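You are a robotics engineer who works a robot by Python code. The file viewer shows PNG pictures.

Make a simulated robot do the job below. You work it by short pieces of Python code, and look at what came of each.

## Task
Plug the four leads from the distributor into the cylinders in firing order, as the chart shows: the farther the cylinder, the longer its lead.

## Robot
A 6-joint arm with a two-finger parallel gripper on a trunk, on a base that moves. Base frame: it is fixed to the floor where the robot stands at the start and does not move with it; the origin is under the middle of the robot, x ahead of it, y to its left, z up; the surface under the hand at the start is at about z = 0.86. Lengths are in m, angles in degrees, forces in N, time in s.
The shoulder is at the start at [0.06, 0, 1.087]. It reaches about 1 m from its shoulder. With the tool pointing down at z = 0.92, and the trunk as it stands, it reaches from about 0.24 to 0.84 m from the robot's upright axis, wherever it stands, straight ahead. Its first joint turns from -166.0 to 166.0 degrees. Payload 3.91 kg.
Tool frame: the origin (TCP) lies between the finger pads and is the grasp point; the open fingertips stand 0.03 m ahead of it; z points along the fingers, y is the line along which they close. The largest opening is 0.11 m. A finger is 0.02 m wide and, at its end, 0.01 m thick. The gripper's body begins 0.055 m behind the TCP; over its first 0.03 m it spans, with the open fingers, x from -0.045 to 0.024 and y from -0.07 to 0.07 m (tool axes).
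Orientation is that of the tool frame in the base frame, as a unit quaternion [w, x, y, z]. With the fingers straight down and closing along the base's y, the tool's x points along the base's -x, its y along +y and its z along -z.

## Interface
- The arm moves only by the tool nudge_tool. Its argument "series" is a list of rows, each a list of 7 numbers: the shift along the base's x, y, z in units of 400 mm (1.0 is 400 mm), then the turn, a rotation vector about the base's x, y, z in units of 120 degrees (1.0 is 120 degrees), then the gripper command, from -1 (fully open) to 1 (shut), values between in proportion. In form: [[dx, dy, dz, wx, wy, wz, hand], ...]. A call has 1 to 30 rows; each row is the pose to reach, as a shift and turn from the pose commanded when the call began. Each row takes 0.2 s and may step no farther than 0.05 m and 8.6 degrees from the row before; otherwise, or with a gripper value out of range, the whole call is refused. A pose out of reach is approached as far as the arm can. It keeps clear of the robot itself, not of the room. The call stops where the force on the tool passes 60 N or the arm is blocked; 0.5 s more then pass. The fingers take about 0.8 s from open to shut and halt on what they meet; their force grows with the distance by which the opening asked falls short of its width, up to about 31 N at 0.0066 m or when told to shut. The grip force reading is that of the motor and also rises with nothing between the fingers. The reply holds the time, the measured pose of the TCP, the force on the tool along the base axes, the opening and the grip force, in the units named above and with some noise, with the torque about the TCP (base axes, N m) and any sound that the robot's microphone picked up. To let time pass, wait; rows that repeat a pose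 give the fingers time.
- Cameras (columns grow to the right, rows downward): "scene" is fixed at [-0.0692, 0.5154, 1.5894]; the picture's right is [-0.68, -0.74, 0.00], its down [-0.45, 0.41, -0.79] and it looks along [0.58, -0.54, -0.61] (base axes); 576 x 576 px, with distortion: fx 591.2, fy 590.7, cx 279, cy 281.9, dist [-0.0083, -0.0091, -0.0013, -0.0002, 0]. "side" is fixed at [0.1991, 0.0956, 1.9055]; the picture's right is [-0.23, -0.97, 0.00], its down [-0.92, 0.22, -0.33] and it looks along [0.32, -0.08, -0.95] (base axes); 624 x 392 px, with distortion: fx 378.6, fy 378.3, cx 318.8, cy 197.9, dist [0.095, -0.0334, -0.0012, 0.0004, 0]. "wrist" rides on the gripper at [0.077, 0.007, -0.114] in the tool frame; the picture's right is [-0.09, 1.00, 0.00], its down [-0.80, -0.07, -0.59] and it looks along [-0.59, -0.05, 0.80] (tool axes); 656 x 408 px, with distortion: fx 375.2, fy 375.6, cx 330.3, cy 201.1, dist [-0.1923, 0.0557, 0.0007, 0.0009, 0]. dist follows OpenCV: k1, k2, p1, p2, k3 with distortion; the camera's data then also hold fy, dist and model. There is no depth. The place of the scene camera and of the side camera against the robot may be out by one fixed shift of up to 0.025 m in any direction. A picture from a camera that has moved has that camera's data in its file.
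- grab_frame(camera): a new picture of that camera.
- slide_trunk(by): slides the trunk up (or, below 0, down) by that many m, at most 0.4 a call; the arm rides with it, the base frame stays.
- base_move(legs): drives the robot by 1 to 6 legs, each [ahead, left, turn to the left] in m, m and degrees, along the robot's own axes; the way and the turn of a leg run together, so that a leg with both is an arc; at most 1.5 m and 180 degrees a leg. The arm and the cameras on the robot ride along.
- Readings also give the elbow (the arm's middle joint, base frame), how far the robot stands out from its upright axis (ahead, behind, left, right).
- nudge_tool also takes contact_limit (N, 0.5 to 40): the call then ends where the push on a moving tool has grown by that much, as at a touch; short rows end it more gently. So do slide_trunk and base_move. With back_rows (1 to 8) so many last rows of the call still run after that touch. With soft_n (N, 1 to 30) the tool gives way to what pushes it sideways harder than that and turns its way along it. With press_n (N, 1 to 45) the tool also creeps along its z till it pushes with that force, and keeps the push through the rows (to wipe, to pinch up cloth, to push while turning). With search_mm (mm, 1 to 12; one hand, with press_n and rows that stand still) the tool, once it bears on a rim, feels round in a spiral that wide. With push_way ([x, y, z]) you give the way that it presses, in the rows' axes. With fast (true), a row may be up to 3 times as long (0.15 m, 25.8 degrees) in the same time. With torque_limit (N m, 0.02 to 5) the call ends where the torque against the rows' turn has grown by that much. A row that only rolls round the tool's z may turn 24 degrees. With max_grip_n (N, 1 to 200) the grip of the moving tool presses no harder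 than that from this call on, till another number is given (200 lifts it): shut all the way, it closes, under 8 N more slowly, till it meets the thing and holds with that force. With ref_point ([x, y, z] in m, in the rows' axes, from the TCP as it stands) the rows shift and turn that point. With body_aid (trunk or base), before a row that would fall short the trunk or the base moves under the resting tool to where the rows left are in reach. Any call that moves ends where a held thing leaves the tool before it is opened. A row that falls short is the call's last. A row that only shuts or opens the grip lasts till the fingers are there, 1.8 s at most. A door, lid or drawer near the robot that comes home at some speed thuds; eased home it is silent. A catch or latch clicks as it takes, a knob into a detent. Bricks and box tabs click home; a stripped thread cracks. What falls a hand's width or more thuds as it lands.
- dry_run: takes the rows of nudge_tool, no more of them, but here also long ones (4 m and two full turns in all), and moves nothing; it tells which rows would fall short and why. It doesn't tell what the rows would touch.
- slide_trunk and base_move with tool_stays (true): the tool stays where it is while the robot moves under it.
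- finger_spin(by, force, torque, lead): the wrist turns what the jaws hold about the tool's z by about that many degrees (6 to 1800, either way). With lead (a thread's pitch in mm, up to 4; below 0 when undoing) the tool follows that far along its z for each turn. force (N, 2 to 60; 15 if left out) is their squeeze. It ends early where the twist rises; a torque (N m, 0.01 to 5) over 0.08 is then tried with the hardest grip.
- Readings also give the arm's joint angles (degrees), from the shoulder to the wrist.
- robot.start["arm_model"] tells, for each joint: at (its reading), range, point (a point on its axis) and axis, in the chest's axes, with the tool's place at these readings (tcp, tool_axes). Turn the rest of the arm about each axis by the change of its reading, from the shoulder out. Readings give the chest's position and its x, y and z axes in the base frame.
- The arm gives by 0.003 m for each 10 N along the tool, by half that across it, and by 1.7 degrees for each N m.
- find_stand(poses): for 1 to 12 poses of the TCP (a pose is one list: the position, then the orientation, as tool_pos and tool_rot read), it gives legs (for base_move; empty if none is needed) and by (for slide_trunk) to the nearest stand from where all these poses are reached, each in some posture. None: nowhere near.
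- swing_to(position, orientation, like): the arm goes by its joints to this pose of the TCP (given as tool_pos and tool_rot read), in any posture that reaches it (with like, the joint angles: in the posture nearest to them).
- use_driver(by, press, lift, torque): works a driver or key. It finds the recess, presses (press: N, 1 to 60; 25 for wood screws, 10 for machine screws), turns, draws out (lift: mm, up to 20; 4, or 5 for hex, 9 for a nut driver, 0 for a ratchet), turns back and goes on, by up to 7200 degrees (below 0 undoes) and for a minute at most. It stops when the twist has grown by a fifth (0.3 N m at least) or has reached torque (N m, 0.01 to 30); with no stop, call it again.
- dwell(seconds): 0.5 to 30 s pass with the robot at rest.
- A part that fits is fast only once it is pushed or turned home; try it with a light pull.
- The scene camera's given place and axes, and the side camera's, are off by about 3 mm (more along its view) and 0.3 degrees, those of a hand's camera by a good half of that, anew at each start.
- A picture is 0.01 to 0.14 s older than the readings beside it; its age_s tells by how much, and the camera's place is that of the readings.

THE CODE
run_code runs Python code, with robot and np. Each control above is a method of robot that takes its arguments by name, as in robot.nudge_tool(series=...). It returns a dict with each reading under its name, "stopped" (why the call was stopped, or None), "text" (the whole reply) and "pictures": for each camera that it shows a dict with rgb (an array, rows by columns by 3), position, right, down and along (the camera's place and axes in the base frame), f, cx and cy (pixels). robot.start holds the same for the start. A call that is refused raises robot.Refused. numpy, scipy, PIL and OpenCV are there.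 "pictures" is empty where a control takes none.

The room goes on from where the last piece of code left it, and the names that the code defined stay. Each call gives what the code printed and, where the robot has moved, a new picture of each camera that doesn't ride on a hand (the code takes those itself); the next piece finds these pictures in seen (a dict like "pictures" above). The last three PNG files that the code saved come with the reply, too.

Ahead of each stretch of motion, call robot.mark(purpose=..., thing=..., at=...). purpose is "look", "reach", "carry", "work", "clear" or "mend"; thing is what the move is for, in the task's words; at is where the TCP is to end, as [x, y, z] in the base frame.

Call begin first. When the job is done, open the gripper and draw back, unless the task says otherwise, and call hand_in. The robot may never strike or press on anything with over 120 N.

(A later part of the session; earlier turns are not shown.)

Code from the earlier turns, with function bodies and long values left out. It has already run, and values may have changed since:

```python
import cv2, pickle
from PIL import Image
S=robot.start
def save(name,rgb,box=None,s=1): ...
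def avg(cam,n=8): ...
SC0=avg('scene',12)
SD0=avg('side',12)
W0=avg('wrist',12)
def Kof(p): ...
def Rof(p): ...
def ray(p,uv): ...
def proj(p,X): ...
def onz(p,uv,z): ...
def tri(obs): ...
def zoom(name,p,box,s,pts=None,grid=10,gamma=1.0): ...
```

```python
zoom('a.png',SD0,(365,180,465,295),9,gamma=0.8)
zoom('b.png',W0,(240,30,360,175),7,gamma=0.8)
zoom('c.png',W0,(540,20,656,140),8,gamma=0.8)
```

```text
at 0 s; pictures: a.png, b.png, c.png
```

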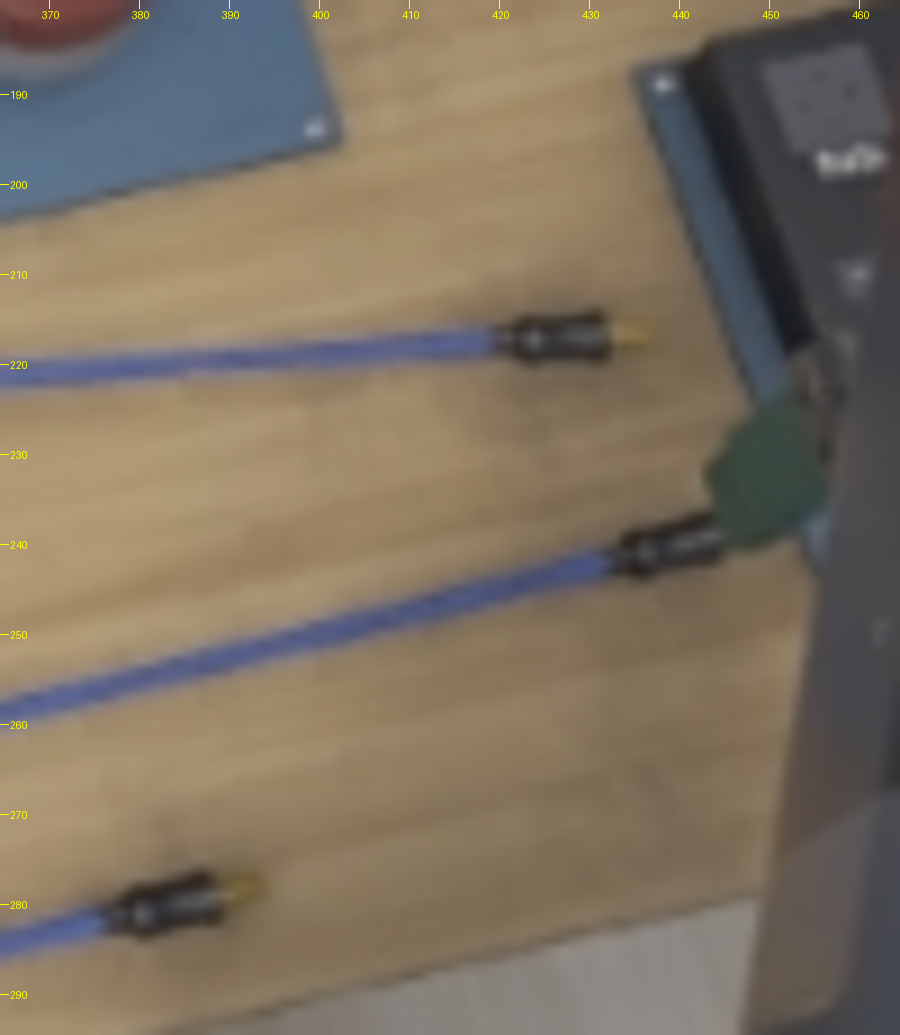

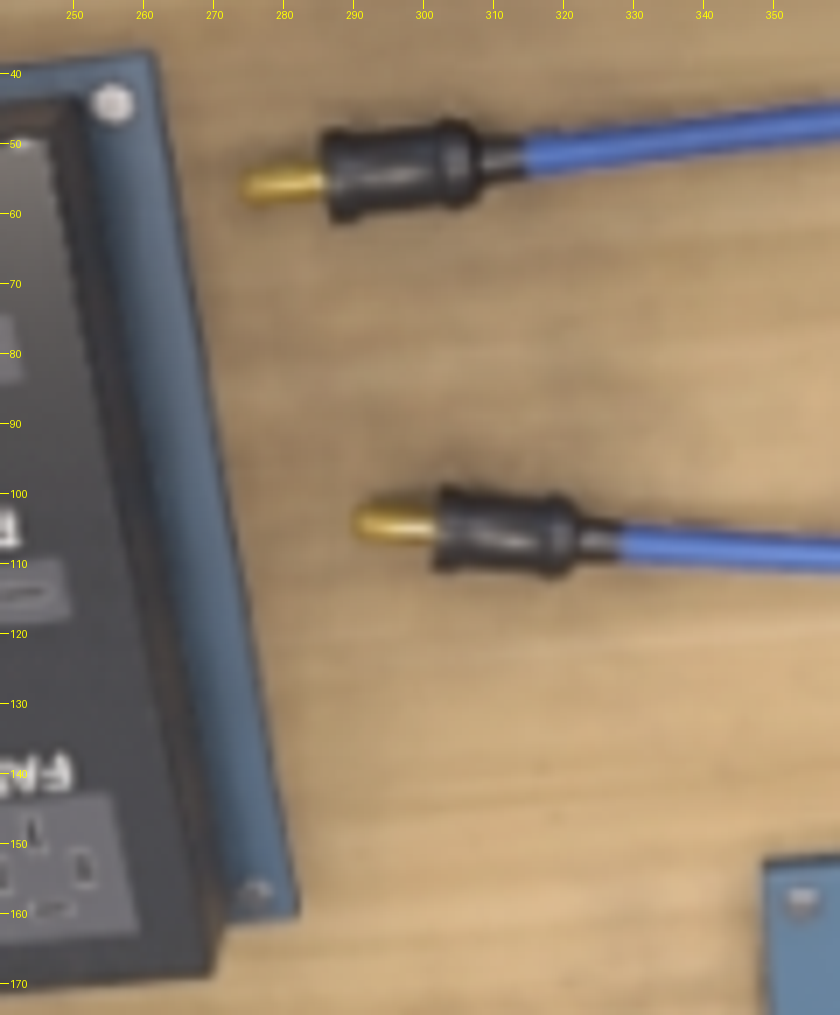

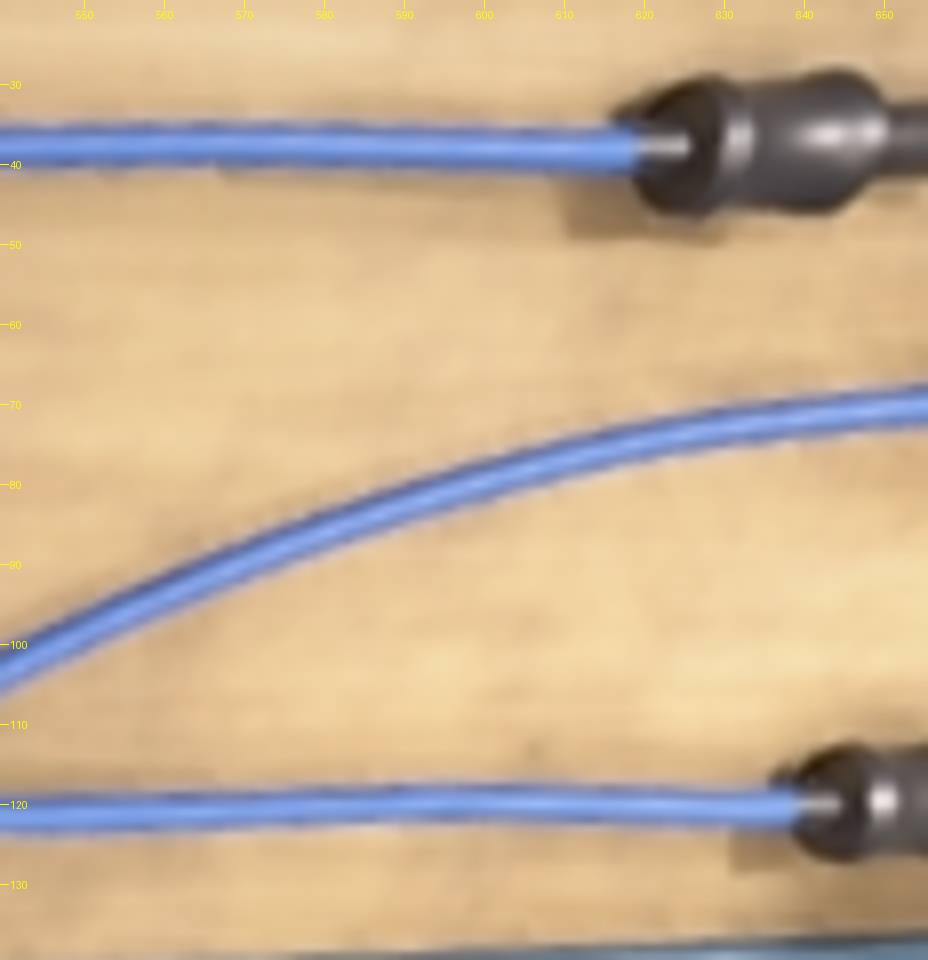

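```python
from scipy.optimize import least_squares
from scipy.spatial.transform import Rotation as Rot
F={
'T1':dict(sc=(305.8,254.3),sd=(366.1,171.7),w0=(436.3,225.3)),
'T3':dict(sc=(291.7,245.5),sd=(362.3,159.1)),
'T4':dict(sc=(306.1,238.1),sd=(375.8,156.1)),
'T2':dict(sc=(320.2,246.3),sd=(379.7,168.6),w0=(407.9,227.1)),
'C1':dict(sc=(137.4,349.3),sd=(237.3,196.8),w0=(650.4,205.3)),
'C2':dict(sc=(178.4,326.8),sd=(265.9,190.5),w0=(606.3,209.0)),
'C3':dict(sc=(216.2,306.3),sd=(294.1,184.4)),
'C4':dict(sc=(251.0,287.3),sd=(321.9,178.3)),
'sNR':dict(sc=(357.8,287.6),sd=(399.4,193.8),w0=(354.0,158.2)),
'sFR':dict(sd=(386.3,152.8),w0=(357.5,228.3)),
'sNL':dict(sc=(138.7,424.3),sd=(228.4,232.2)),
'fFL':dict(sd=(438.0,188.8),w0=(275.7,157.0)),
'fNL':dict(sc=(464.3,304.8),w0=(255.5,44.4)),
'b5':dict(sc=(286.0,315.4),sd=(338.2,199.8)),
'b4':dict(sc=(254.8,334.4),sd=(312.4,205.3)),
'b3':dict(sc=(220.8,354.8),sd=(286.8,211.2),w0=(574.3,161.5)),
'b2':dict(sc=(184.0,377.0),sd=(260,216.6),w0=(617.0,159.6)),
'b1':dict(sc=(144.2,400.6),sd=(233.5,222.6)),
'Ab':dict(sc=(190.2,414.5),sd=(253.7,239.9),w0=(638.8,120.3)),
'Ap':dict(sc=(401.3,299.8),sd=(419.0,217.4),w0=(328.0,107.0)),
'Bb':dict(sc=(212.3,452.8),sd=(252.2,269.7)),
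'Bp':dict(sc=(297.8,316.5),sd=(346.5,201.5)),
'Cb':dict(sc=(280.2,434.6),sd=(290.3,276.9),w0=(619,38.2)),
'Cp':dict(sc=(436.8,316),sd=(432,241.9),w0=(314.5,52)),
'Db':dict(sc=(288.2,476.5),sd=(279.2,303.6)),
'Dp':dict(sc=(405.5,385.3),sd=(376.2,281.8)),
'Abt':dict(sc=(151.5,440.5),sd=(228.3,246.3)),
'Bbt':dict(sc=(175.0,485.5),sd=(226.7,279.2)),
'Cbt':dict(sc=(244.0,462.5),sd=(264.2,283.8)),
'Dbt':dict(sc=(249.3,507.5),sd=(253.0,310.3)),
'Apt':dict(sc=(419.3,291.6),sd=(437,216.4),w0=(290,104.3)),
'Bpt':dict(sc=(301.4,298.7),sd=(357.5,187.6),w0=(433.2,180.6)),
'Cpt':dict(sc=(451.5,304.4),w0=(274,56.4)),
'Dpt':dict(sc=(423.8,370.8),sd=(394,278.0)),
}
def adj(p,dp,dr):
    q=dict(p); R=Rof(p)@Rot.from_rotvec(dr).as_matrix().T
    q['position']=np.array(p['position'])+dp; q['right'],q['down'],q['along']=R; return q
names=list(F)
base={'sc':SC0,'sd':SD0,'w0':W0}
X0=np.array([tri([(base[c],uv) for c,uv in F[n].items()])[0] for n in names])
def cams(x):
    return {'sc':adj(SC0,x[0:3]+x[3:6],x[6:9]),'sd':adj(SD0,x[0:3]+x[9:12],x[12:15]),'w0':adj(W0,x[15:18],x[18:21])}
def res(x):
    C=cams(x);X=x[21:].reshape(-1,3);r=[]
    for c in C:
        idx=[i for i,n in enumerate(names) if c in F[n]]
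        r+=list(((proj(C[c],X[idx])-np.array([F[names[i]][c] for i in idx]))/0.35).ravel())
    r+=list(x[0:3]/.015)+list(x[3:6]/.003)+list(x[6:9]/.004)+list(x[9:12]/.003)+list(x[12:15]/.004)+list(x[15:18]/.0015)+list(x[18:21]/.003)
    z=lambda n:X[names.index(n),2]
    for g in(['C1','C2','C3','C4'],['T1','T2','T3','T4'],['sNR','sFR','sNL'],['b1','b2','b3','b4','b5']):
        r+=[(z(a)-z(g[0]))/.0005 for a in g[1:]]
    return np.array(r)
sol=least_squares(res,np.r_[np.zeros(21),X0.ravel()],loss='soft_l1')
np.set_printoptions(precision=4,suppress=True,linewidth=160)
print(sol.x[:21].reshape(-1,3),sol.cost)
C=cams(sol.x);PT=dict(zip(names,sol.x[21:].reshape(-1,3)))
for n in names: print(n,PT[n],[np.round(proj(C[c],PT[n])[0]-uv,1) for c,uv in F[n].items()])
for L in 'ABCD': print(L,np.linalg.norm(PT[L+'b']-PT[L+'p']),np.linalg.norm(PT[L+'b']-PT[L+'bt']),np.linalg.norm(PT[L+'p']-PT[L+'pt']))
pts=[(252.2,269.7),(265,265.5),(280,259),(295,249.5),(310,239.5),(322,228.5),(332,220),(346.5,201.5)]
Q=np.array([onz(C['sd'],u,PT['Bb'][2]-.003) for u in pts]);print('B',np.linalg.norm(np.diff(Q,axis=0),axis=1).sum(),Q)
```

```text
[[-0.0076  0.0175  0.0016]
 [ 0.0018  0.0011  0.0007]
 [ 0.0007  0.0015 -0.0013]
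 [-0.0023 -0.0006 -0.0006]
 [-0.0038  0.0005  0.001 ]
 [ 0.0001 -0.0001 -0.    ]
 [ 0.0013 -0.0008  0.0011]] 16.54135474870569
T1 [ 0.5468 -0.107   0.9699] [array([ 0. , -0.1]), array([-0., -0.]), array([ 0. , -0.1])]
T3 [ 0.5847 -0.1072  0.9699] [array([-0. ,  0.1]), array([ 0.1, -0. ])]
T4 [ 0.5846 -0.1451  0.9699] [array([-0.,  0.]), array([0.1, 0. ])]
T2 [ 0.5466 -0.1447  0.9699] [array([0. , 0.1]), array([-0. ,  0.1]), array([-0. ,  0.1])]
C1 [0.5664 0.2434 0.9435] [array([0.1, 0.1]), array([-0.1, -0. ]), array([-0. ,  0.1])]
C2 [0.5665 0.1655 0.9434] [array([0.1, 0.1]), array([-0., -0.]), array([0.1, 0.2])]
C3 [0.5663 0.0877 0.9435] [array([0., 0.]), array([-0., -0.])]
C4 [0.5661 0.0098 0.9435] [array([ 0., -0.]), array([-0., -0.])]
sNR [ 0.4973 -0.2072  0.8667] [array([-0. ,  0.1]), array([ 0.3, -0.4]), array([ 0.1, -0.1])]
sFR [ 0.6315 -0.2081  0.8667] [array([ 0.3, -0.1]), array([ 0.2, -0. ])]
sNL [0.4992 0.2959 0.8667] [array([0.2, 0.1]), array([-0.5, -0.3])]
fFL [ 0.4869 -0.321   0.863 ] [array([ 0.1, -0.2]), array([ 0.1, -0.1])]
fNL [ 0.3234 -0.3196  0.8651] [array([0.6, 0.1]), array([0.1, 0.2])]
b5 [ 0.5124 -0.0255  0.8907] [array([0. , 0.1]), array([ 0. , -0.1])]
b4 [0.5127 0.0491 0.8907] [array([-0.1, -0. ]), array([0.2, 0.1])]
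b3 [0.513  0.1237 0.8906] [array([0.1, 0. ]), array([-0.2, -0. ]), array([-0.,  0.])]
b2 [0.5138 0.1988 0.8906] [array([-0.2, -0.2]), array([0.1, 0.3]), array([-0. , -0.1])]
b1 [0.5144 0.2729 0.8906] [array([-0. , -0.1]), array([-0. ,  0.1])]
Ab [0.4577 0.2291 0.8722] [array([-0.1,  0. ]), array([0.2, 0.2]), array([0. , 0.1])]
Ap [ 0.4142 -0.2376  0.8692] [array([-0.4, -0.1]), array([0.1, 0.2]), array([-0. , -0.1])]
Bb [0.3782 0.2474 0.8724] [array([-0.1, -0. ]), array([0.2, 0.1])]
Bp [ 0.5053 -0.0487  0.8792] [array([-0., -0.]), array([0., 0.])]
Cb [0.3357 0.1525 0.8722] [array([-0.1, -0.2]), array([-0.1,  0.1]), array([-0.1, -0.2])]
Cp [ 0.3391 -0.2477  0.8701] [array([-0.4, -0.3]), array([-0.5,  0.2]), array([-0.2, -0.2])]
Db [0.2748 0.1937 0.8725] [array([-0.2, -0. ]), array([0.3, 0.2])]
Dp [ 0.2716 -0.0688  0.8671] [array([0.2, 0. ]), array([-0.3, -0.3])]
Abt [0.457  0.3    0.8716] [array([-0.1, -0. ]), array([0.1, 0.1])]
Bbt [0.3704 0.318  0.8716] [array([0., 0.]), array([-0.1, -0. ])]
Cbt [0.3349 0.2235 0.8712] [array([0., 0.]), array([-0.1, -0. ])]
Dbt [0.2758 0.2639 0.871 ] [array([0., 0.]), array([-0.1, -0. ])]
Apt [ 0.407  -0.2879  0.8661] [array([0.2, 0. ]), array([-0.2, -0. ]), array([-0. ,  0.1])]
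Bpt [ 0.5393 -0.0911  0.8776] [array([-0.1,  0. ]), array([0.1, 0.1]), array([0., 0.])]
Cpt [ 0.3401 -0.2985  0.8682] [array([-0., -0.]), array([-0., -0.])]
Dpt [ 0.2708 -0.1178  0.867 ] [array([0.4, 0. ]), array([-0.5, -0.4])]
A 0.468708935432826 0.07091741435644888 0.05092135249822801
B 0.3222396750772035 0.07104169522967418 0.05439026537337642
C 0.4001909073552419 0.07101977607975007 0.050887760520196286
D 0.26253238304883475 0.07022216419544475 0.04906081833475437
B 0.3313195105664637 [[ 0.3793  0.2482  0.8694]
 [ 0.3822  0.2126  0.8694]
 [ 0.3899  0.1696  0.8694]
 [ 0.406   0.1242  0.8694]
 [ 0.4237  0.0776  0.8694]
 [ 0.4466  0.0375  0.8694]
 [ 0.4642  0.004   0.8694]
 [ 0.5083 -0.0502  0.8694]]
at 0 s; pictures: none, as the robot has not moved
```

```python
SC=C['sc'];SD=C['sd']
for n,uv in dict(tblFL=(196,179),tblNL=(216,336),tblF=(440,126),tblN=(445,280)).items(): print(n,onz(SD,uv,0.86))
zoom('a.png',SD0,(0,0,260,392),3,grid=20)
zoom('b.png',SC0,(430,0,576,200),5,gamma=0.6)
zoom('c.png',W0,(0,0,656,408),2,grid=20,gamma=0.7)
```

```text
tblFL [0.6817 0.3623 0.86  ]
tblNL [0.2378 0.3671 0.86  ]
tblF [ 0.6827 -0.3951  0.86  ]
tblN [ 0.2344 -0.2514  0.86  ]
at 0 s; pictures: a.png, b.png, c.png
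```

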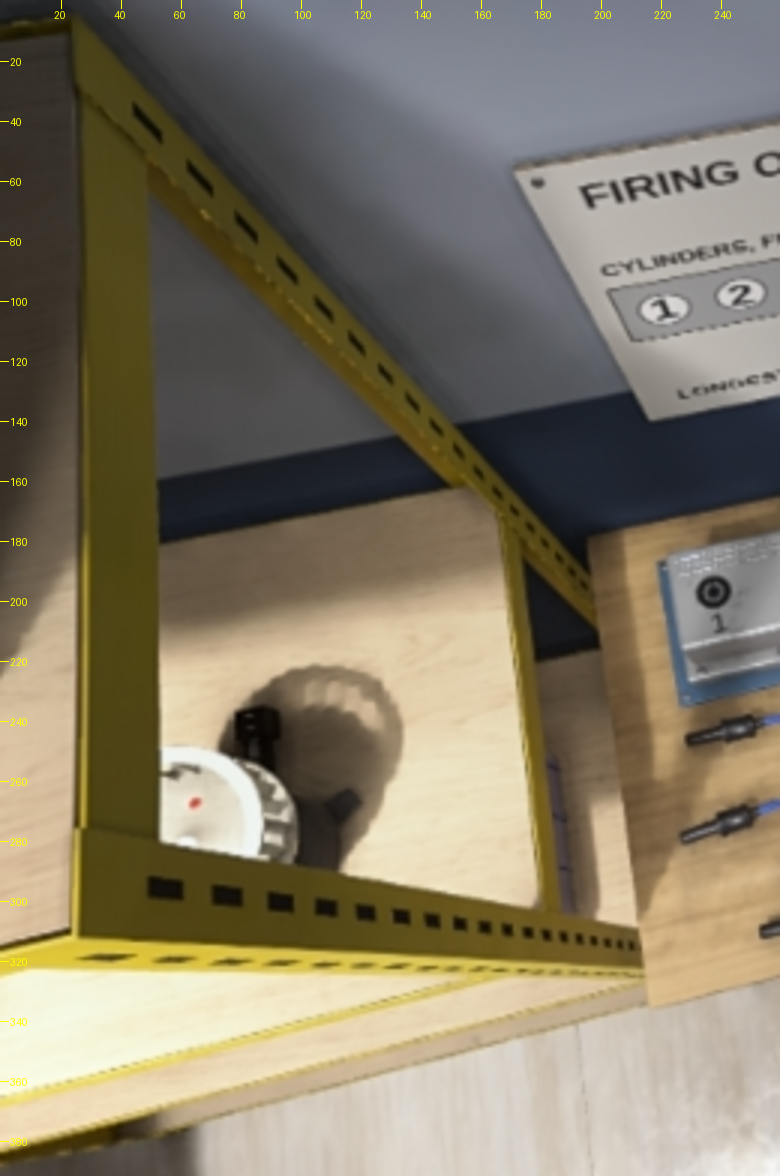

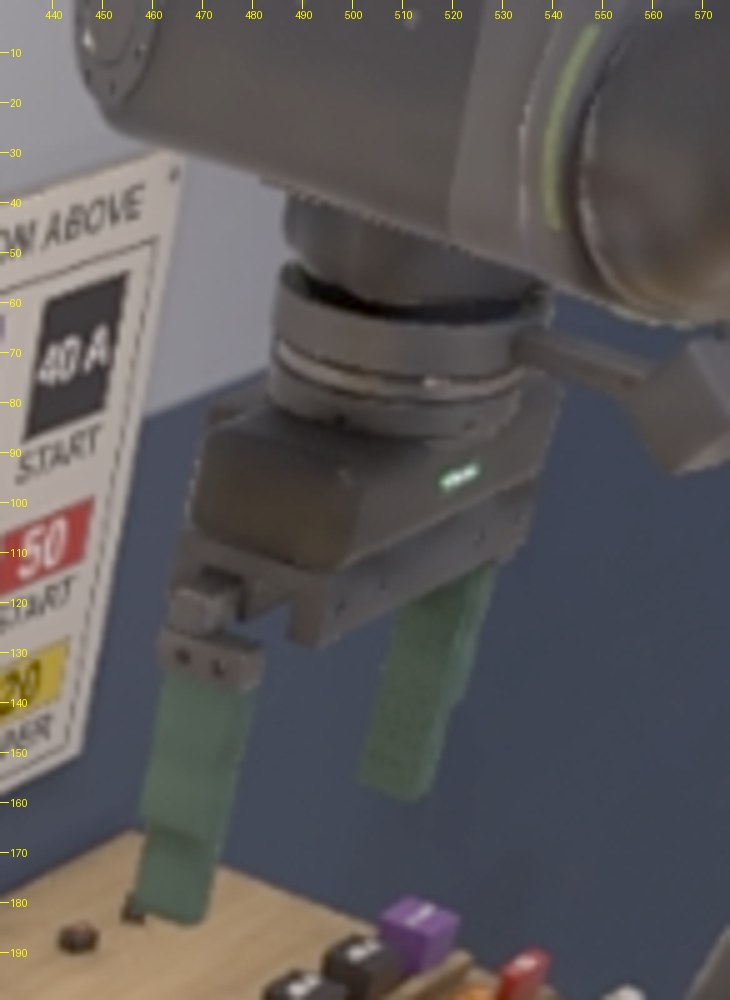

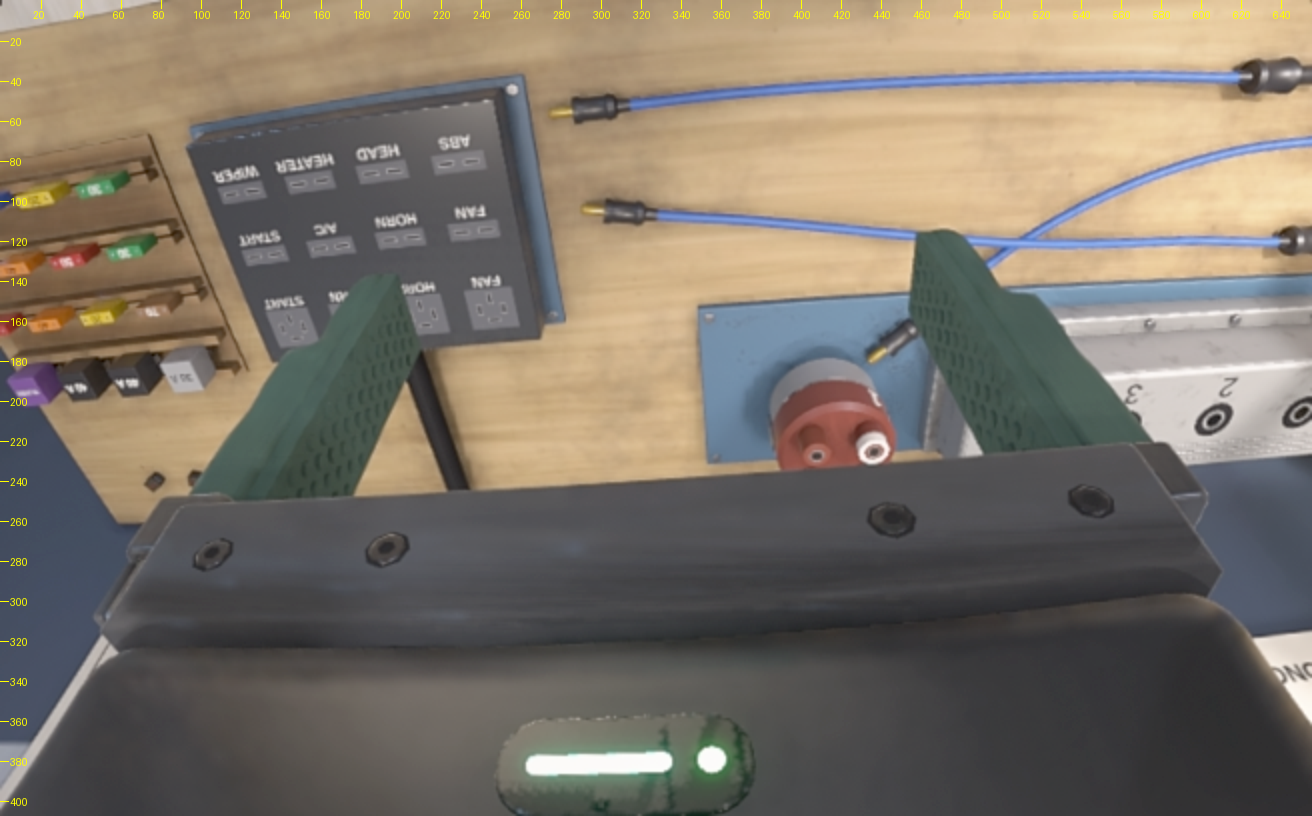

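```python
print('shelf top corner',tri([(SC,(46,41)),(SD,(25,311))]))
X,_=tri([(SC,(46,41)),(SD,(25,311))])
print('rear', onz(SD,(24,6),X[2]))
for z in (1.5,1.2,0.95,0.86): print(z,proj(SC,[X[0],X[1],z]),proj(SD,[X[0],X[1],z]),proj(SD,[0.68,X[1],z]))
def q2R(q): return Rot.from_quat([q[1],q[2],q[3],q[0]]).as_matrix()
def R2q(R):
    q=Rot.from_matrix(R).as_quat(); return [q[3],q[0],q[1],q[2]]
p0=np.array(S['tool_pos']);R0=q2R(S['tool_rot'])
tips=[p0+R0@np.array([sx*.01,sy*y,z]) for sx in(-1,1) for sy in(-1,1) for y in(.055,.065) for z in(.03,)]
zoom('b.png',SC,(440,110,540,200),8,pts=proj(SC,tips),gamma=0.6)
zoom('c.png',C['w0'],(140,100,540,260),3,pts=proj(C['w0'],tips),gamma=0.6)
AM=S['arm_model']
q_at=np.array(AM['at']);JP=np.array(AM['point']);JA=np.array(AM['axis']);RNG=np.array(AM['range'])
chest=np.array(S['chest position'])
def fk(q,ch=None):
    ch=chest if ch is None else ch
    R=np.eye(3);t=np.zeros(3);pts=[]
    for i in range(7):
        pts.append(R@JP[i]+t+ch)
        if np.linalg.norm(JA[i])<.5: continue
        Ri=Rot.from_rotvec(JA[i]/np.linalg.norm(JA[i])*np.radians(q[i]-q_at[i])).as_matrix()
        t=R@(JP[i]-Ri@JP[i])+t;R=R@Ri
    return R@np.array(AM['tcp'])+t+ch,R@np.array(AM['tool_axes']).T,np.array(pts)
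def ik(p,R,q0,ch=None):
    def f(x):
        q=np.r_[x[:2],0,x[2:]];a,b,_=fk(q,ch)
        return np.r_[(a-p)*100,Rot.from_matrix(b@R.T).as_rotvec()*20,(x-np.r_[q0[:2],q0[3:]])*1e-4]
    s=least_squares(f,np.r_[q0[:2],q0[3:]]);return np.r_[s.x[:2],0,s.x[2:]],s.cost
def frame(d,h,th):
    # d: plug direction (to its tip); h: side the hand leans to; th: angle of tool z to d
    d=np.array(d,float);d/=np.linalg.norm(d);h=np.array(h,float);h=h-d*(h@d);h/=np.linalg.norm(h)
    c,s=np.cos(np.radians(th)),np.sin(np.radians(th))
    z=c*d-s*h;x=s*d+c*h
    return np.array([x,np.cross(z,x),z]).T
def az(a): return np.array([np.cos(np.radians(a)),np.sin(np.radians(a)),0])
UP=np.array([0,0,1.]);DN=-UP
for L in 'ABCD':
    for e in 'bp':
        d=PT[L+e+'t']-PT[L+e];d[2]=0;d/=np.linalg.norm(d)
        R=frame(d,UP,45);p=PT[L+e]+d*.02-R[:,2]*.025
        q,c=ik(p,R,np.array([0,10,0,120,0,50,0.]));print(L,e,np.round(q),round(c,3),fk(q)[2][[3,5]].ravel())
for n in['C1','C2','C3','C4','T1','T2','T3','T4']:
    for a in ([180,150,120,90] if n[0]=='C' else [180,210,240,270]):
        R=frame(DN,az(a),45);p=PT[n]+UP*.017-R[:,2]*.025
        q,c=ik(p,R,np.array([0,30,0,120,0,20,0.]));print(n,a,np.round(q),round(c,3),fk(q)[2][[3,5]].ravel())
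```

```text
shelf top corner (array([0.279 , 0.3917, 1.4937]), [array([-0.4, -0.2]), array([0.3, 0.1])])
rear [0.6753 0.3911 1.4937]
1.5 [[43.0169 29.4114]] [[ 20.5824 310.7916]] [[19.8386 -0.725 ]]
1.2 [[125.4317 386.8188]] [[149.1437 318.3345]] [[130.8778 121.0053]]
0.95 [[160.2946 535.8675]] [[193.5481 321.1337]] [[174.8146 169.3897]]
0.86 [[169.2858 574.0416]] [[204.264  321.8387]] [[185.8858 181.6483]]
A b [-15.  51.   0.  96.  71.  46.  47.] 0.0 [0.3514 0.0794 1.3965 0.4592 0.0864 1.0348]
A p [ 14.  53.   0. 118. -86.  45. -13.] 0.0 [ 0.3649 -0.0749  1.3848  0.4344 -0.0964  1.0319]
B b [-20.  49.   0. 105.  76.  45.  38.] 0.0 [0.3325 0.0995 1.4077 0.3939 0.1056 1.035 ]
B p [  -6.   51.    0.  121. -116.   41.  -10.] 0.0 [0.3602 0.029  1.3971 0.4161 0.0626 1.0418]
C b [ -5.  48.   0. 116.  78.  46.  23.] 0.0 [0.344  0.0241 1.4123 0.3374 0.0099 1.0349]
C p [  27.   52.    0.  131. -121.   46.    4.] 0.0 [ 0.3325 -0.1403  1.3926  0.3364 -0.105   1.0328]
D b [-12.  49.   0. 124.  96.  44.   9.] 0.0 [0.3461 0.0595 1.4058 0.2728 0.0511 1.0352]
D p [-20.  54.   0. 143. -88.  41.  25.] 0.0 [0.3615 0.1084 1.3775 0.2737 0.0739 1.0297]
C1 180 [ -31.   42.    0.  111. -121.   25.  146.] 0.0 [0.2743 0.1276 1.4401 0.4038 0.2435 1.1231]
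C1 150 [-44.  47.   0.  99. -71.  46. 132.] 0.0 [0.2611 0.1944 1.4165 0.4256 0.3248 1.1231]
C1 120 [-47.  54.   0.  81. -46.  69. 133.] 0.0 [0.2789 0.2313 1.3793 0.4852 0.3843 1.1231]
C1 90 [-44.  62.   0.  61. -31.  91. 143.] 0.0 [0.3167 0.2447 1.3342 0.5665 0.406  1.1231]
C2 180 [-25.  36.   0. 100.  95. -17. -77.] 0.0 [0.2551 0.09   1.4621 0.4039 0.1655 1.123 ]
C2 150 [-35.  43.   0. 109. -84.  40. 138.] 0.0 [0.2719 0.1479 1.4335 0.4257 0.2468 1.123 ]
C2 120 [-40.  50.   0.  91. -52.  62. 136.] 0.0 [0.286  0.1905 1.4024 0.4853 0.3063 1.123 ]
C2 90 [-38.  57.   0.  73. -34.  83. 142.] 0.0 [0.322  0.2049 1.3632 0.5666 0.3281 1.123 ]
C3 180 [-17.  35.   0. 104.  78. -12. -65.] 0.0 [0.2545 0.0577 1.4688 0.4036 0.0877 1.1231]
C3 150 [-22.  38.   0.  97. 109. -36. -71.] 0.0 [0.2693 0.0835 1.456  0.4254 0.1691 1.1231]
C3 120 [-32.  46.   0. 100. -60.  55. 137.] 0.0 [0.2942 0.1473 1.4192 0.485  0.2286 1.1231]
C3 90 [-32.  53.   0.  82. -38.  76. 142.] 0.0 [0.328  0.1641 1.384  0.5664 0.2504 1.1231]
C4 180 [-10.  35.   0. 110.  40. -11. -32.] 0.0 [0.2603 0.0354 1.4686 0.4035 0.0098 1.1231]
C4 150 [-12.  36.   0. 101. 102. -29. -71.] 0.0 [0.2682 0.044  1.4634 0.4253 0.0912 1.1231]
C4 120 [-23.  44.   0. 106. -69.  49. 139.] 0.0 [0.3026 0.1005 1.4305 0.4849 0.1507 1.1231]
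C4 90 [-24.  51.   0.  88. -44.  70. 140.] 0.0 [0.3346 0.1215 1.3981 0.5662 0.1725 1.1231]
T1 180 [  8.  32.   0. 119. -20. -17.  13.] 0.0 [ 0.2435 -0.0256  1.4778  0.3842 -0.107   1.1495]
T1 210 [  25.   34.    0.   98.   66.   39. -105.] 0.0 [ 0.24   -0.0831  1.4715  0.406  -0.1883  1.1495]
T1 240 [  27.   41.    0.   86.   52.   63. -116.] 0.0 [ 0.2777 -0.1093  1.4445  0.4655 -0.2478  1.1495]
T1 270 [  24.   48.    0.   72.   41.   84. -127.] 0.0 [ 0.3239 -0.117   1.4094  0.5468 -0.2696  1.1495]
T2 180 [ 15.  33.   0. 119. -34. -19.  22.] 0.0 [ 0.2467 -0.0514  1.4737  0.384  -0.1447  1.1495]
T2 210 [  29.   35.    0.   95.   64.   43. -106.] 0.0 [ 0.2424 -0.1018  1.4658  0.4057 -0.226   1.1495]
T2 240 [  30.   43.    0.   82.   50.   66. -116.] 0.0 [ 0.2798 -0.1289  1.4367  0.4652 -0.2856  1.1495]
T2 270 [  27.   50.    0.   68.   39.   87. -128.] 0.0 [ 0.3258 -0.137   1.3999  0.5465 -0.3074  1.1495]
T3 180 [  7.  35.   0. 113. -22. -14.  16.] 0.0 [ 0.2621 -0.026   1.4685  0.4221 -0.1072  1.1496]
T3 210 [  22.   37.    0.   93.   64.   39. -100.] 0.0 [ 0.2604 -0.0824  1.4614  0.4439 -0.1886  1.1495]
T3 240 [  25.   44.    0.   80.   52.   64. -112.] 0.0 [ 0.2974 -0.1092  1.4319  0.5034 -0.2481  1.1495]
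T3 270 [  22.   52.    0.   65.   41.   86. -124.] 0.0 [ 0.3433 -0.1171  1.3924  0.5847 -0.2699  1.1495]
T4 180 [ 14.  36.   0. 113. -37. -17.  26.] 0.0 [ 0.265  -0.0519  1.4643  0.422  -0.145   1.1495]
T4 210 [  26.   38.    0.   90.   62.   42. -101.] 0.0 [ 0.2626 -0.1014  1.4555  0.4437 -0.2264  1.1495]
T4 240 [  28.   45.    0.   76.   50.   67. -113.] 0.0 [ 0.2994 -0.1289  1.4236  0.5033 -0.2859  1.1495]
T4 270 [  26.   54.    0.   61.   40.   89. -125.] 0.0 [ 0.3452 -0.1372  1.3822  0.5846 -0.3077  1.1495]
at 0 s; pictures: b.png, c.png
```

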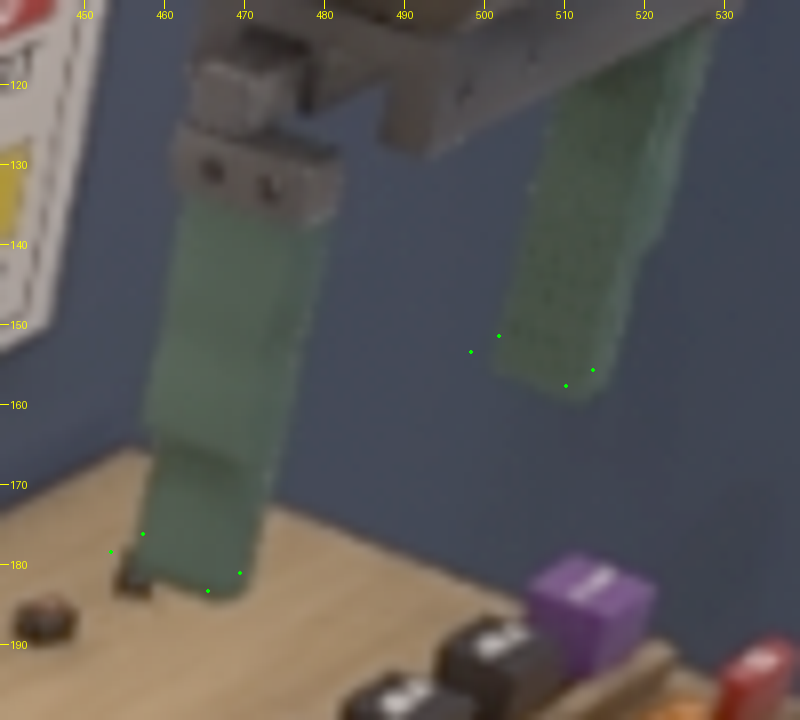

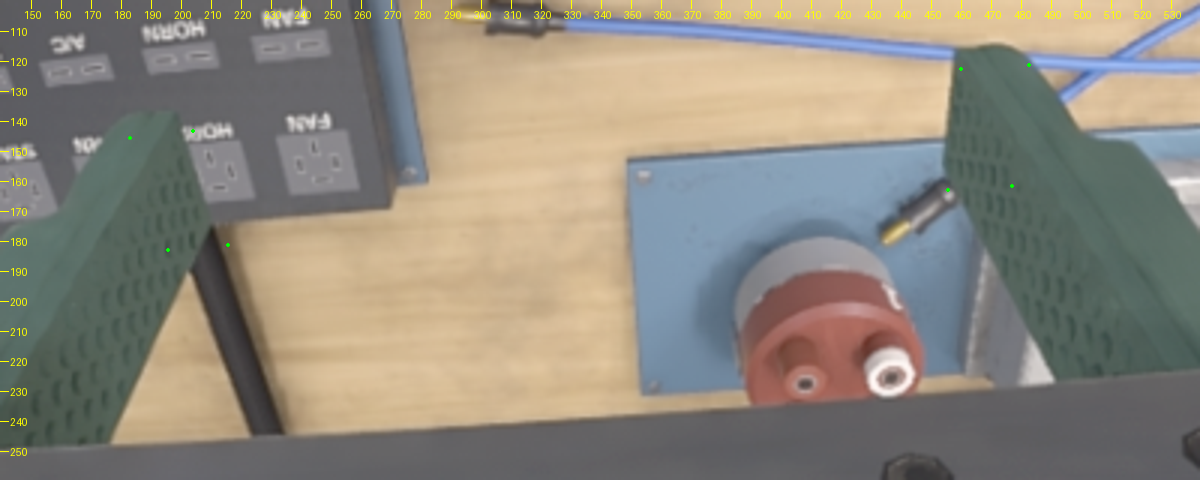

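```python
for i in range(3):
    w=robot.grab_frame(camera='wrist'); print(w.keys(), w['pictures']['wrist']['position'],w['pictures']['wrist']['along'])
print(R0.T@(W0['position']-p0), Rof(W0)@R0)
print(robot.dry_run(series=[[0,0.1,0,0,0,0,-1]]))
zoom('a.png',W0,(150,120,230,200),12,gamma=0.6)
zoom('b.png',W0,(440,100,520,180),12,gamma=0.6)
zoom('c.png',SD0,(430,210,480,260),14,gamma=0.6,pts=proj(SD,tips))
```

```text
dict_keys(['stopped', 'text', 'taken', 'pictures']) [ 0.2222 -0.2182  1.3395] [ 0.5926 -0.0527 -0.8037]
dict_keys(['stopped', 'text', 'taken', 'pictures']) [ 0.2222 -0.2182  1.3395] [ 0.5926 -0.0527 -0.8037]
dict_keys(['stopped', 'text', 'taken', 'pictures']) [ 0.2222 -0.2182  1.3395] [ 0.5926 -0.0527 -0.8037]
[ 0.0795  0.0062 -0.1125] [[-0.0895  0.996  -0.0008]
 [-0.7993 -0.0723 -0.5966]
 [-0.5942 -0.0527  0.8026]]
{'stopped': None, 'text': 'every row is in reach', 'every row is in reach': '', 'pictures': {}}
at 0 s; pictures: scene, side, a.png, b.png, c.png
```

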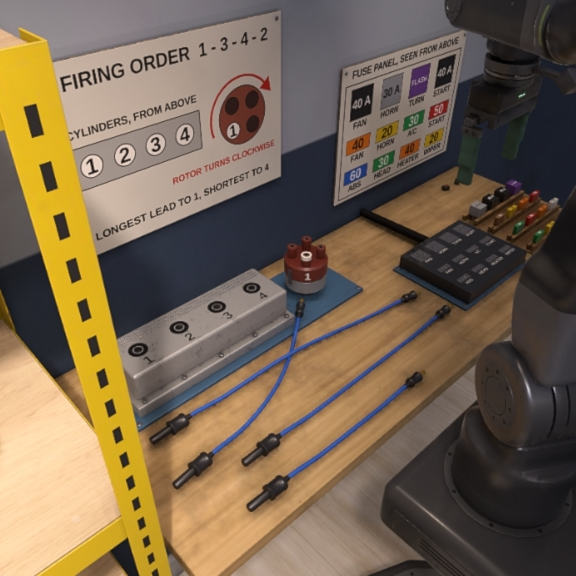

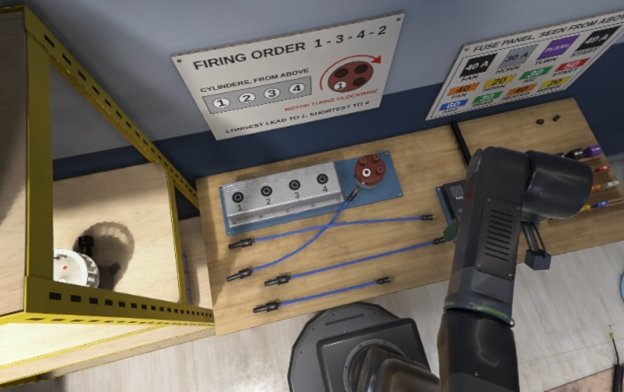

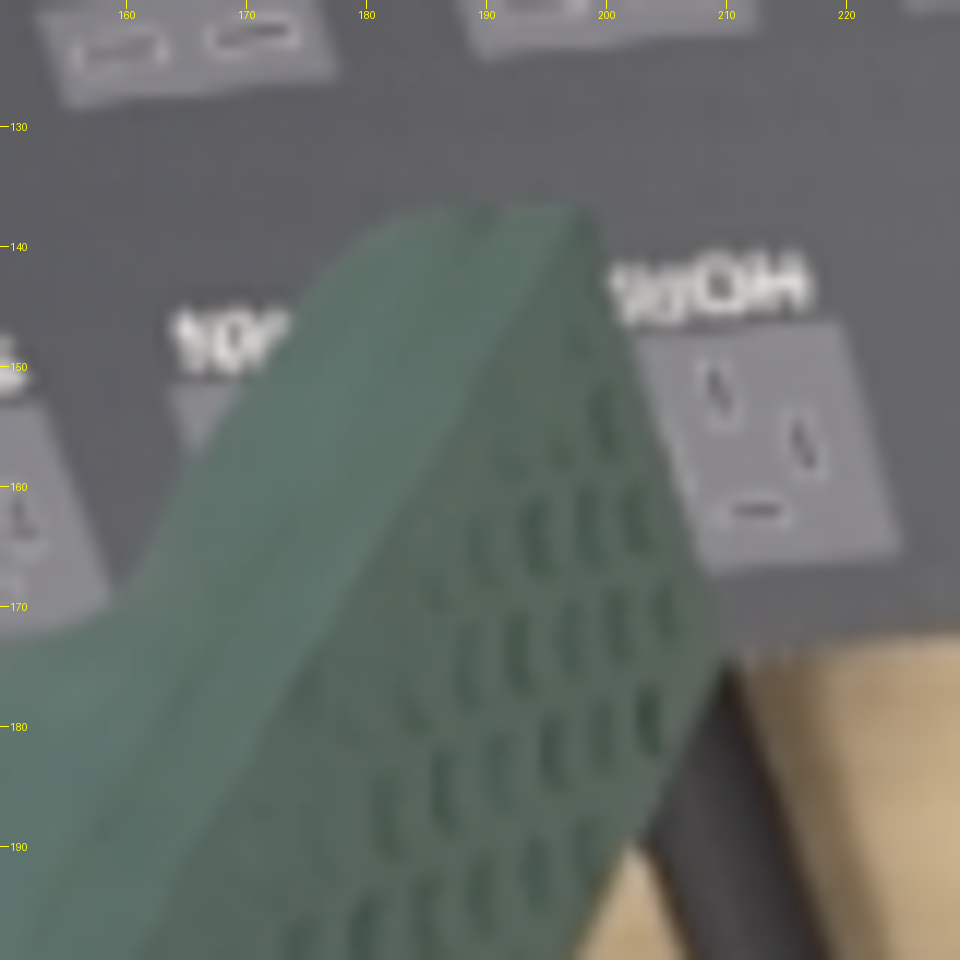

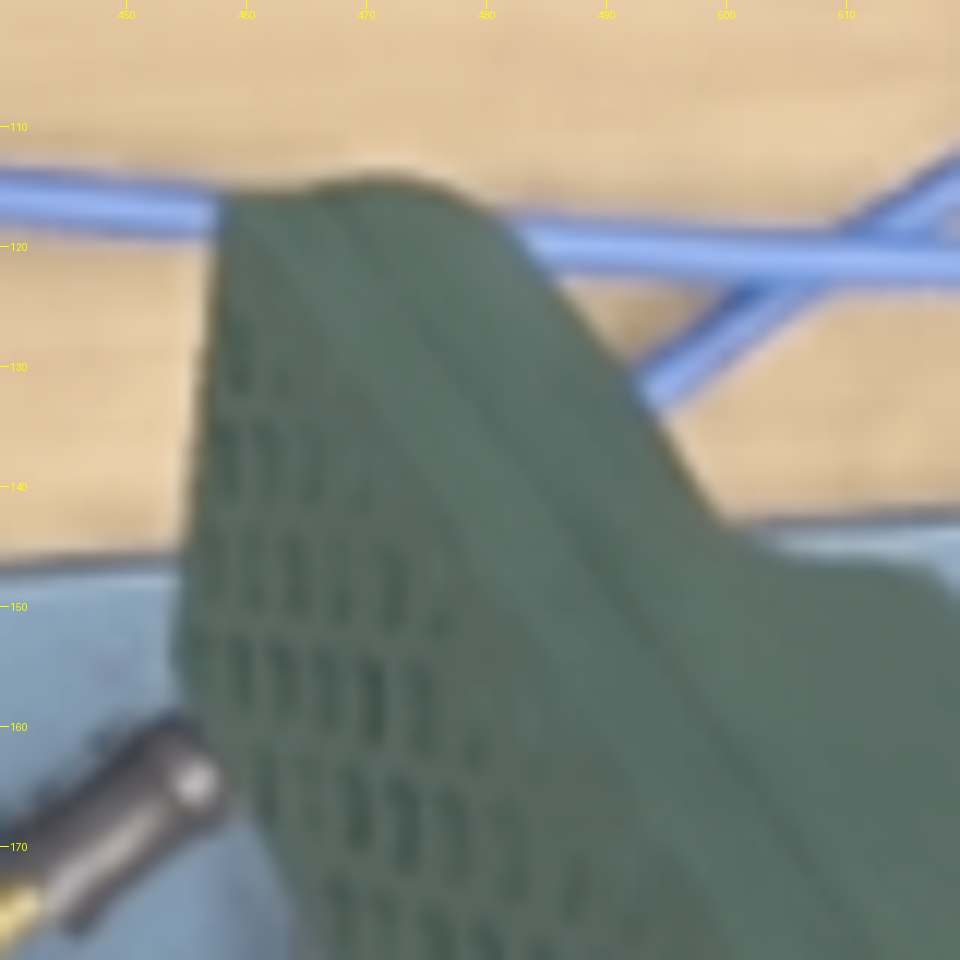

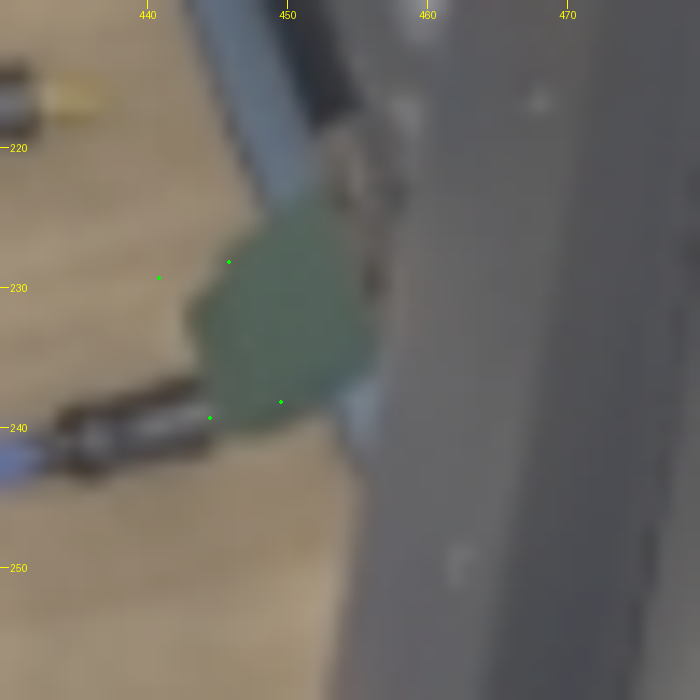

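```python
cor=np.array([[.01,-.055,.03],[-.01,-.055,.03],[.01,.055,.03],[-.01,.055,.03]])
cuv=np.array([(198.2,136.4),(210.2,174.2),(457.8,115.5),(453.8,154.5)])
Rd=np.diag([-1.,1,-1])
M0=dict(W0); M0['position']=np.array([.077,.007,-.114]); M0['right'],M0['down'],M0['along']=Rof(W0)@Rd
def f(x):
    c=cor.copy();c[:,0]*=1+x[6]
    return np.r_[((proj(adj(M0,x[:3],x[3:6]),c)-cuv)/.4).ravel(),x[:3]/.003,x[3:6]/.003,x[6]/.05]
s=least_squares(f,np.zeros(7));print(s.x,s.fun[:8])
M1=adj(M0,s.x[:3],s.x[3:6])
print('implied tool from cam', W0['position']-Rd@M0['position'])
for n,a,b in[('cover NL top',(134,376),(227.3,215)),('cover NR top',(285,290.5),(340,190)),('flange NL',(139,409),(229.2,226.2)),('flange NR',(293.5,315.5),(343.3,200.8)),('cover FR',(252,268),(333,161.5))]:
    print(n,tri([(SC,a),(SD,b)]))
def onplane(p,uv,n,c):
    o,d=ray(p,uv);n=np.array(n,float);return o+d*(c-o@n)/(d@n)
for uv in[(95,252),(567,221),(52,320),(610,287),(601,245),(64,275)]: print(uv,onplane(M1,uv,[0,0,1],-.055),onplane(M1,uv,[1,0,0],.018))
# gripper outline in the scene picture
for uv in[(493,128),(534,108),(497,113),(468,104),(471,84),(541,80)]: print(uv,Rd@(onplane(SC,uv,[1,0,0],0.30-.02)-p0),Rd@(onplane(SC,uv,[0,1,0],-.225+.055)-p0))
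```

```text
[-0.002   0.0006  0.0018 -0.0005 -0.0005 -0.0001 -0.0463] [ 0.7131  0.7252 -0.6143 -0.7174 -0.0752 -1.0319 -0.0078  1.0619]
implied tool from cam [ 0.2992 -0.2252  1.2255]
cover NL top (array([0.5226, 0.2771, 0.9419]), [array([-0., -0.]), array([0., 0.])])
cover NR top (array([ 0.522 , -0.0307,  0.9403]), [array([-0.3, -0.1]), array([0.2, 0.1])])
flange NL (array([0.5085, 0.2865, 0.8868]), [array([-0., -0.]), array([0., 0.])])
flange NR (array([ 0.5073, -0.0394,  0.8858]), [array([-0.1, -0. ]), array([0., 0.])])
cover FR (array([ 0.6098, -0.0316,  0.9414]), [array([0.7, 0.2]), array([-0.4, -0.3])])
(95, 252) [ 0.0232 -0.0517 -0.055 ] [ 0.018  -0.0576 -0.0493]
(567, 221) [ 0.023  0.054 -0.055] [ 0.018   0.0585 -0.0495]
(52, 320) [-0.0031 -0.0818 -0.055 ] [ 0.018  -0.0577 -0.0704]
(610, 287) [-0.0019  0.0751 -0.055 ] [ 0.018   0.0576 -0.0698]
(601, 245) [ 0.0145  0.0657 -0.055 ] [ 0.018   0.0624 -0.0583]
(64, 275) [ 0.0158 -0.0653 -0.055 ] [ 0.018  -0.0627 -0.0571]
(493, 128) [ 0.0215  0.0446 -0.0493] [ 0.0264  0.0544 -0.0537]
(534, 108) [ 0.0215 -0.0648 -0.0481] [ 0.0729  0.0544 -0.094 ]
(497, 113) [ 0.0215  0.0431 -0.0695] [ 0.0271  0.0544 -0.0742]
(468, 104) [ 0.0215  0.1218 -0.1018] [-0.0161  0.0544 -0.0739]
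(471, 84) [ 0.0215  0.124  -0.1264] [-0.0175  0.0544 -0.1003]
(541, 80) [ 0.0215 -0.0632 -0.0885] [ 0.0723  0.0544 -0.1281]
at 0 s; pictures: none, as the robot has not moved
```

```python
from scipy.interpolate import CubicSpline, PchipInterpolator
from scipy.spatial.transform import RotationSpline, Slerp
TH=50.
st=dict(p=np.array([0.3003,-0.2247,1.2262]),R=Rd.copy(),g=0.11,q=np.array(S['joint angles']),last=S)
LOG=[]
def gcmd(g): return float(np.clip(1-2*g/0.11,-1,1))
def plan(via,vmax=0.036,wmax=7.0,nmin=3,ease=True):
    # via: list of (p,R,gap); smooth curve from the commanded pose
    Ps=np.array([st['p']]+[v[0] for v in via]);Rs=Rot.from_matrix([st['R']]+[v[1] for v in via]);G=np.array([st['g']]+[v[2] for v in via])
    seg=np.maximum(np.maximum(np.linalg.norm(np.diff(Ps,axis=0),axis=1)/vmax,np.degrees((Rs[1:]*Rs[:-1].inv()).magnitude())/wmax),.3)
    t=np.r_[0,np.cumsum(seg)]
    fp=PchipInterpolator(t,Ps);fr=Slerp(t,Rs)
    u=np.linspace(0,t[-1],400);pp=fp(u);rr=fr(u)
    ds=np.maximum(np.maximum(np.linalg.norm(np.diff(pp,axis=0),axis=1)/vmax,np.degrees((rr[1:]*rr[:-1].inv()).magnitude())/wmax),1e-6)
    s=np.r_[0,np.cumsum(ds)];Ltot=s[-1]
    n=max(nmin,int(np.ceil(Ltot+(2 if ease else 0))))
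    k=np.arange(n);w=np.minimum(np.minimum((k+1)/3,(n-k)/3),1) if ease else np.ones(n)
    uu=np.interp(np.cumsum(w)/w.sum()*Ltot,s,u);uu[-1]=t[-1];uu=np.clip(uu,0,t[-1])
    return [(fp(a),fr(a).as_matrix(),float(np.interp(a,t,G))) for a in uu]
def rows(poses):
    return [list(map(float,np.r_[(p-st['p'])/.4,np.degrees(Rot.from_matrix(R@st['R'].T).as_rotvec())/120,gcmd(g)])) for p,R,g in poses]
def check(poses,show=True):
    q=st['q'].copy();Q=[];W=[]
    ch=np.array(st['last']['chest position'])
    for p,R,g in poses:
        q,c=ik(p,R,q,ch);Q.append(q);W.append(fk(q,ch)[2][5])
    Q=np.array(Q);W=np.array(W)
    if show:
        print(len(poses),'rows; q min',Q.min(0).round(),'max',Q.max(0).round(),'end',Q[-1].round(),'max step',np.abs(np.diff(np.vstack([st['q'],Q]),axis=0)).max(0).round())
        print('wrist min',W.min(0),'max',W.max(0))
    return Q
def brief(r):
    e=np.array(r['tool_pos'])-st['p'];a=np.degrees(Rot.from_matrix(q2R(r['tool_rot'])@st['R'].T).as_rotvec())
    print('t',r['time'],'stop',r['stopped'],'pos',r['tool_pos'],'err mm',(e*1000).round(1),'deg',a.round(2),'F',r['contact_force'],'T',r['ft_torque'],'gap',r['finger_gap'],'gf',r['gripper_force'],'q',r['joint angles'])
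    known=('time','tool_pos','tool_rot','contact_force','ft_torque','finger_gap','gripper_force','joint angles','elbow','trunk travel','robot x','stands out','chest')
    for l in r['text'].split('\n'):
        if not l.startswith(known): print('  >',l)
def run(poses,**kw):
    for i in range(0,len(poses),30):
        ps=poses[i:i+30]
        r=robot.nudge_tool(series=rows(ps),**kw)
        st['p'],st['R'],st['g']=np.array(ps[-1][0]),np.array(ps[-1][1]),ps[-1][2]
        st['q']=np.array(r['joint angles']);st['last']=r;LOG.append((st['p'].copy(),st['R'].copy(),{k:v for k,v in r.items() if k!='pictures'}))
        brief(r)
        if r['stopped']: break
    return r
def mark(purpose,thing,at): robot.mark(purpose=purpose,thing=thing,at=[float(round(a,4)) for a in at])
CORNER=np.array([-.01,0,.03])
def grasp_pose(face,d,back,zc,th=TH,h=UP):
    # face: middle of the body's front face; lowest finger corner 'back' behind it at height zc
    d=np.array(d,float);d/=np.linalg.norm(d);R=frame(d,h,th)
    c=face-d*back;c[2]=zc
    return c-R@CORNER,R
OFF=np.array([.003,-.0005,-.001])
d=PT['Apt']-PT['Ap'];d[2]=0;d/=np.linalg.norm(d)
gp,gR=grasp_pose(PT['Apt']+OFF-d*.015,d,.0175,.861)
pre=gp+UP*.05-gR[:,2]*.02
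ps=plan([(pre,gR,0.04)])
check(ps);print(gp,pre);print(robot.dry_run(series=rows(ps))['text'])
```

```text
15 rows; q min [ 11.   3.   0.  94. -69.  43. -44.] max [ 31.  41.   0. 117.  -1.  83. -33.] end [ 12.  41.   0. 117. -69.  43. -33.] max step [3. 4. 0. 2. 8. 4. 3.]
wrist min [ 0.3063 -0.2222  1.1128] max [ 0.4367 -0.1015  1.4242]
[ 0.4162 -0.2447  0.8904] [ 0.418  -0.232   0.9557]
every row is in reach
at 0 s; pictures: scene, side
```

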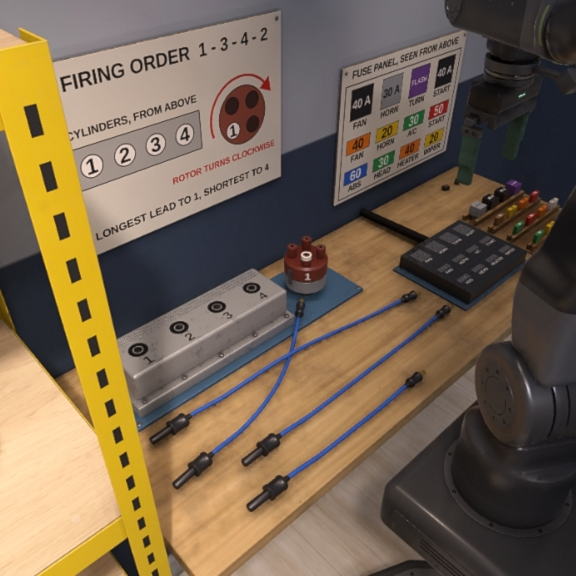

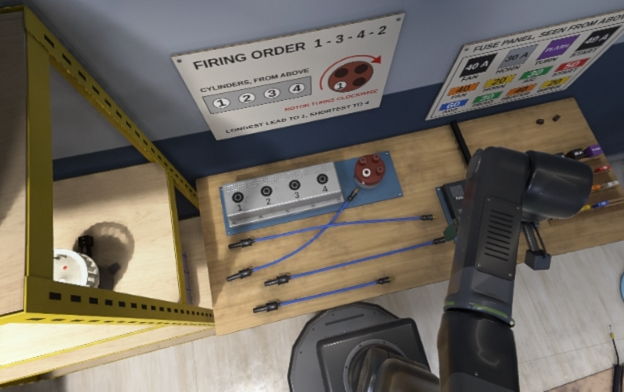

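```python
mark('reach','distributor end of the longest lead',gp)
r=run(ps)
SNAP={}
def snap(n,k=4):
    SNAP[n]=dict(w=avg('wrist',k),sc=avg('scene',k),sd=avg('side',k),r={a:b for a,b in st['last'].items() if a!='pictures'},p=st['p'].copy(),R=st['R'].copy())
    w=SNAP[n]['w'];Rt=Rof(w).T@Rof(M0);pt=w['position']-Rt@M0['position']
    SNAP[n]['Rt']=Rt;SNAP[n]['pt']=pt
    print('cam-implied tool - cmd: mm',((pt-st['p'])*1000).round(1),'deg',np.degrees(Rot.from_matrix(Rt@st['R'].T).as_rotvec()).round(2))
    return SNAP[n]
s1=snap('s1')
zoom('a.png',s1['w'],(0,0,656,408),2,grid=20)
```

```text
t 4.0 stop None pos [0.4186, -0.2318, 0.9554] err mm [ 0.6  0.2 -0.3] deg [ 0.12 -0.06 -0.3 ] F [-0.4, -0.8, 0.9] T [0.02, -0.02, -0.03] gap 0.0402 gf 0.1 q [11.6, 41.2, 0.0, 117.1, -68.8, 43.3, -32.4]
  > joints allow a turn about the tool's z of: [200.0, -140.0]
cam-implied tool - cmd: mm [-0.8  0.  -0.4] deg [ 0.08  0.   -0.09]
at 4 s; pictures: scene, side, a.png
```

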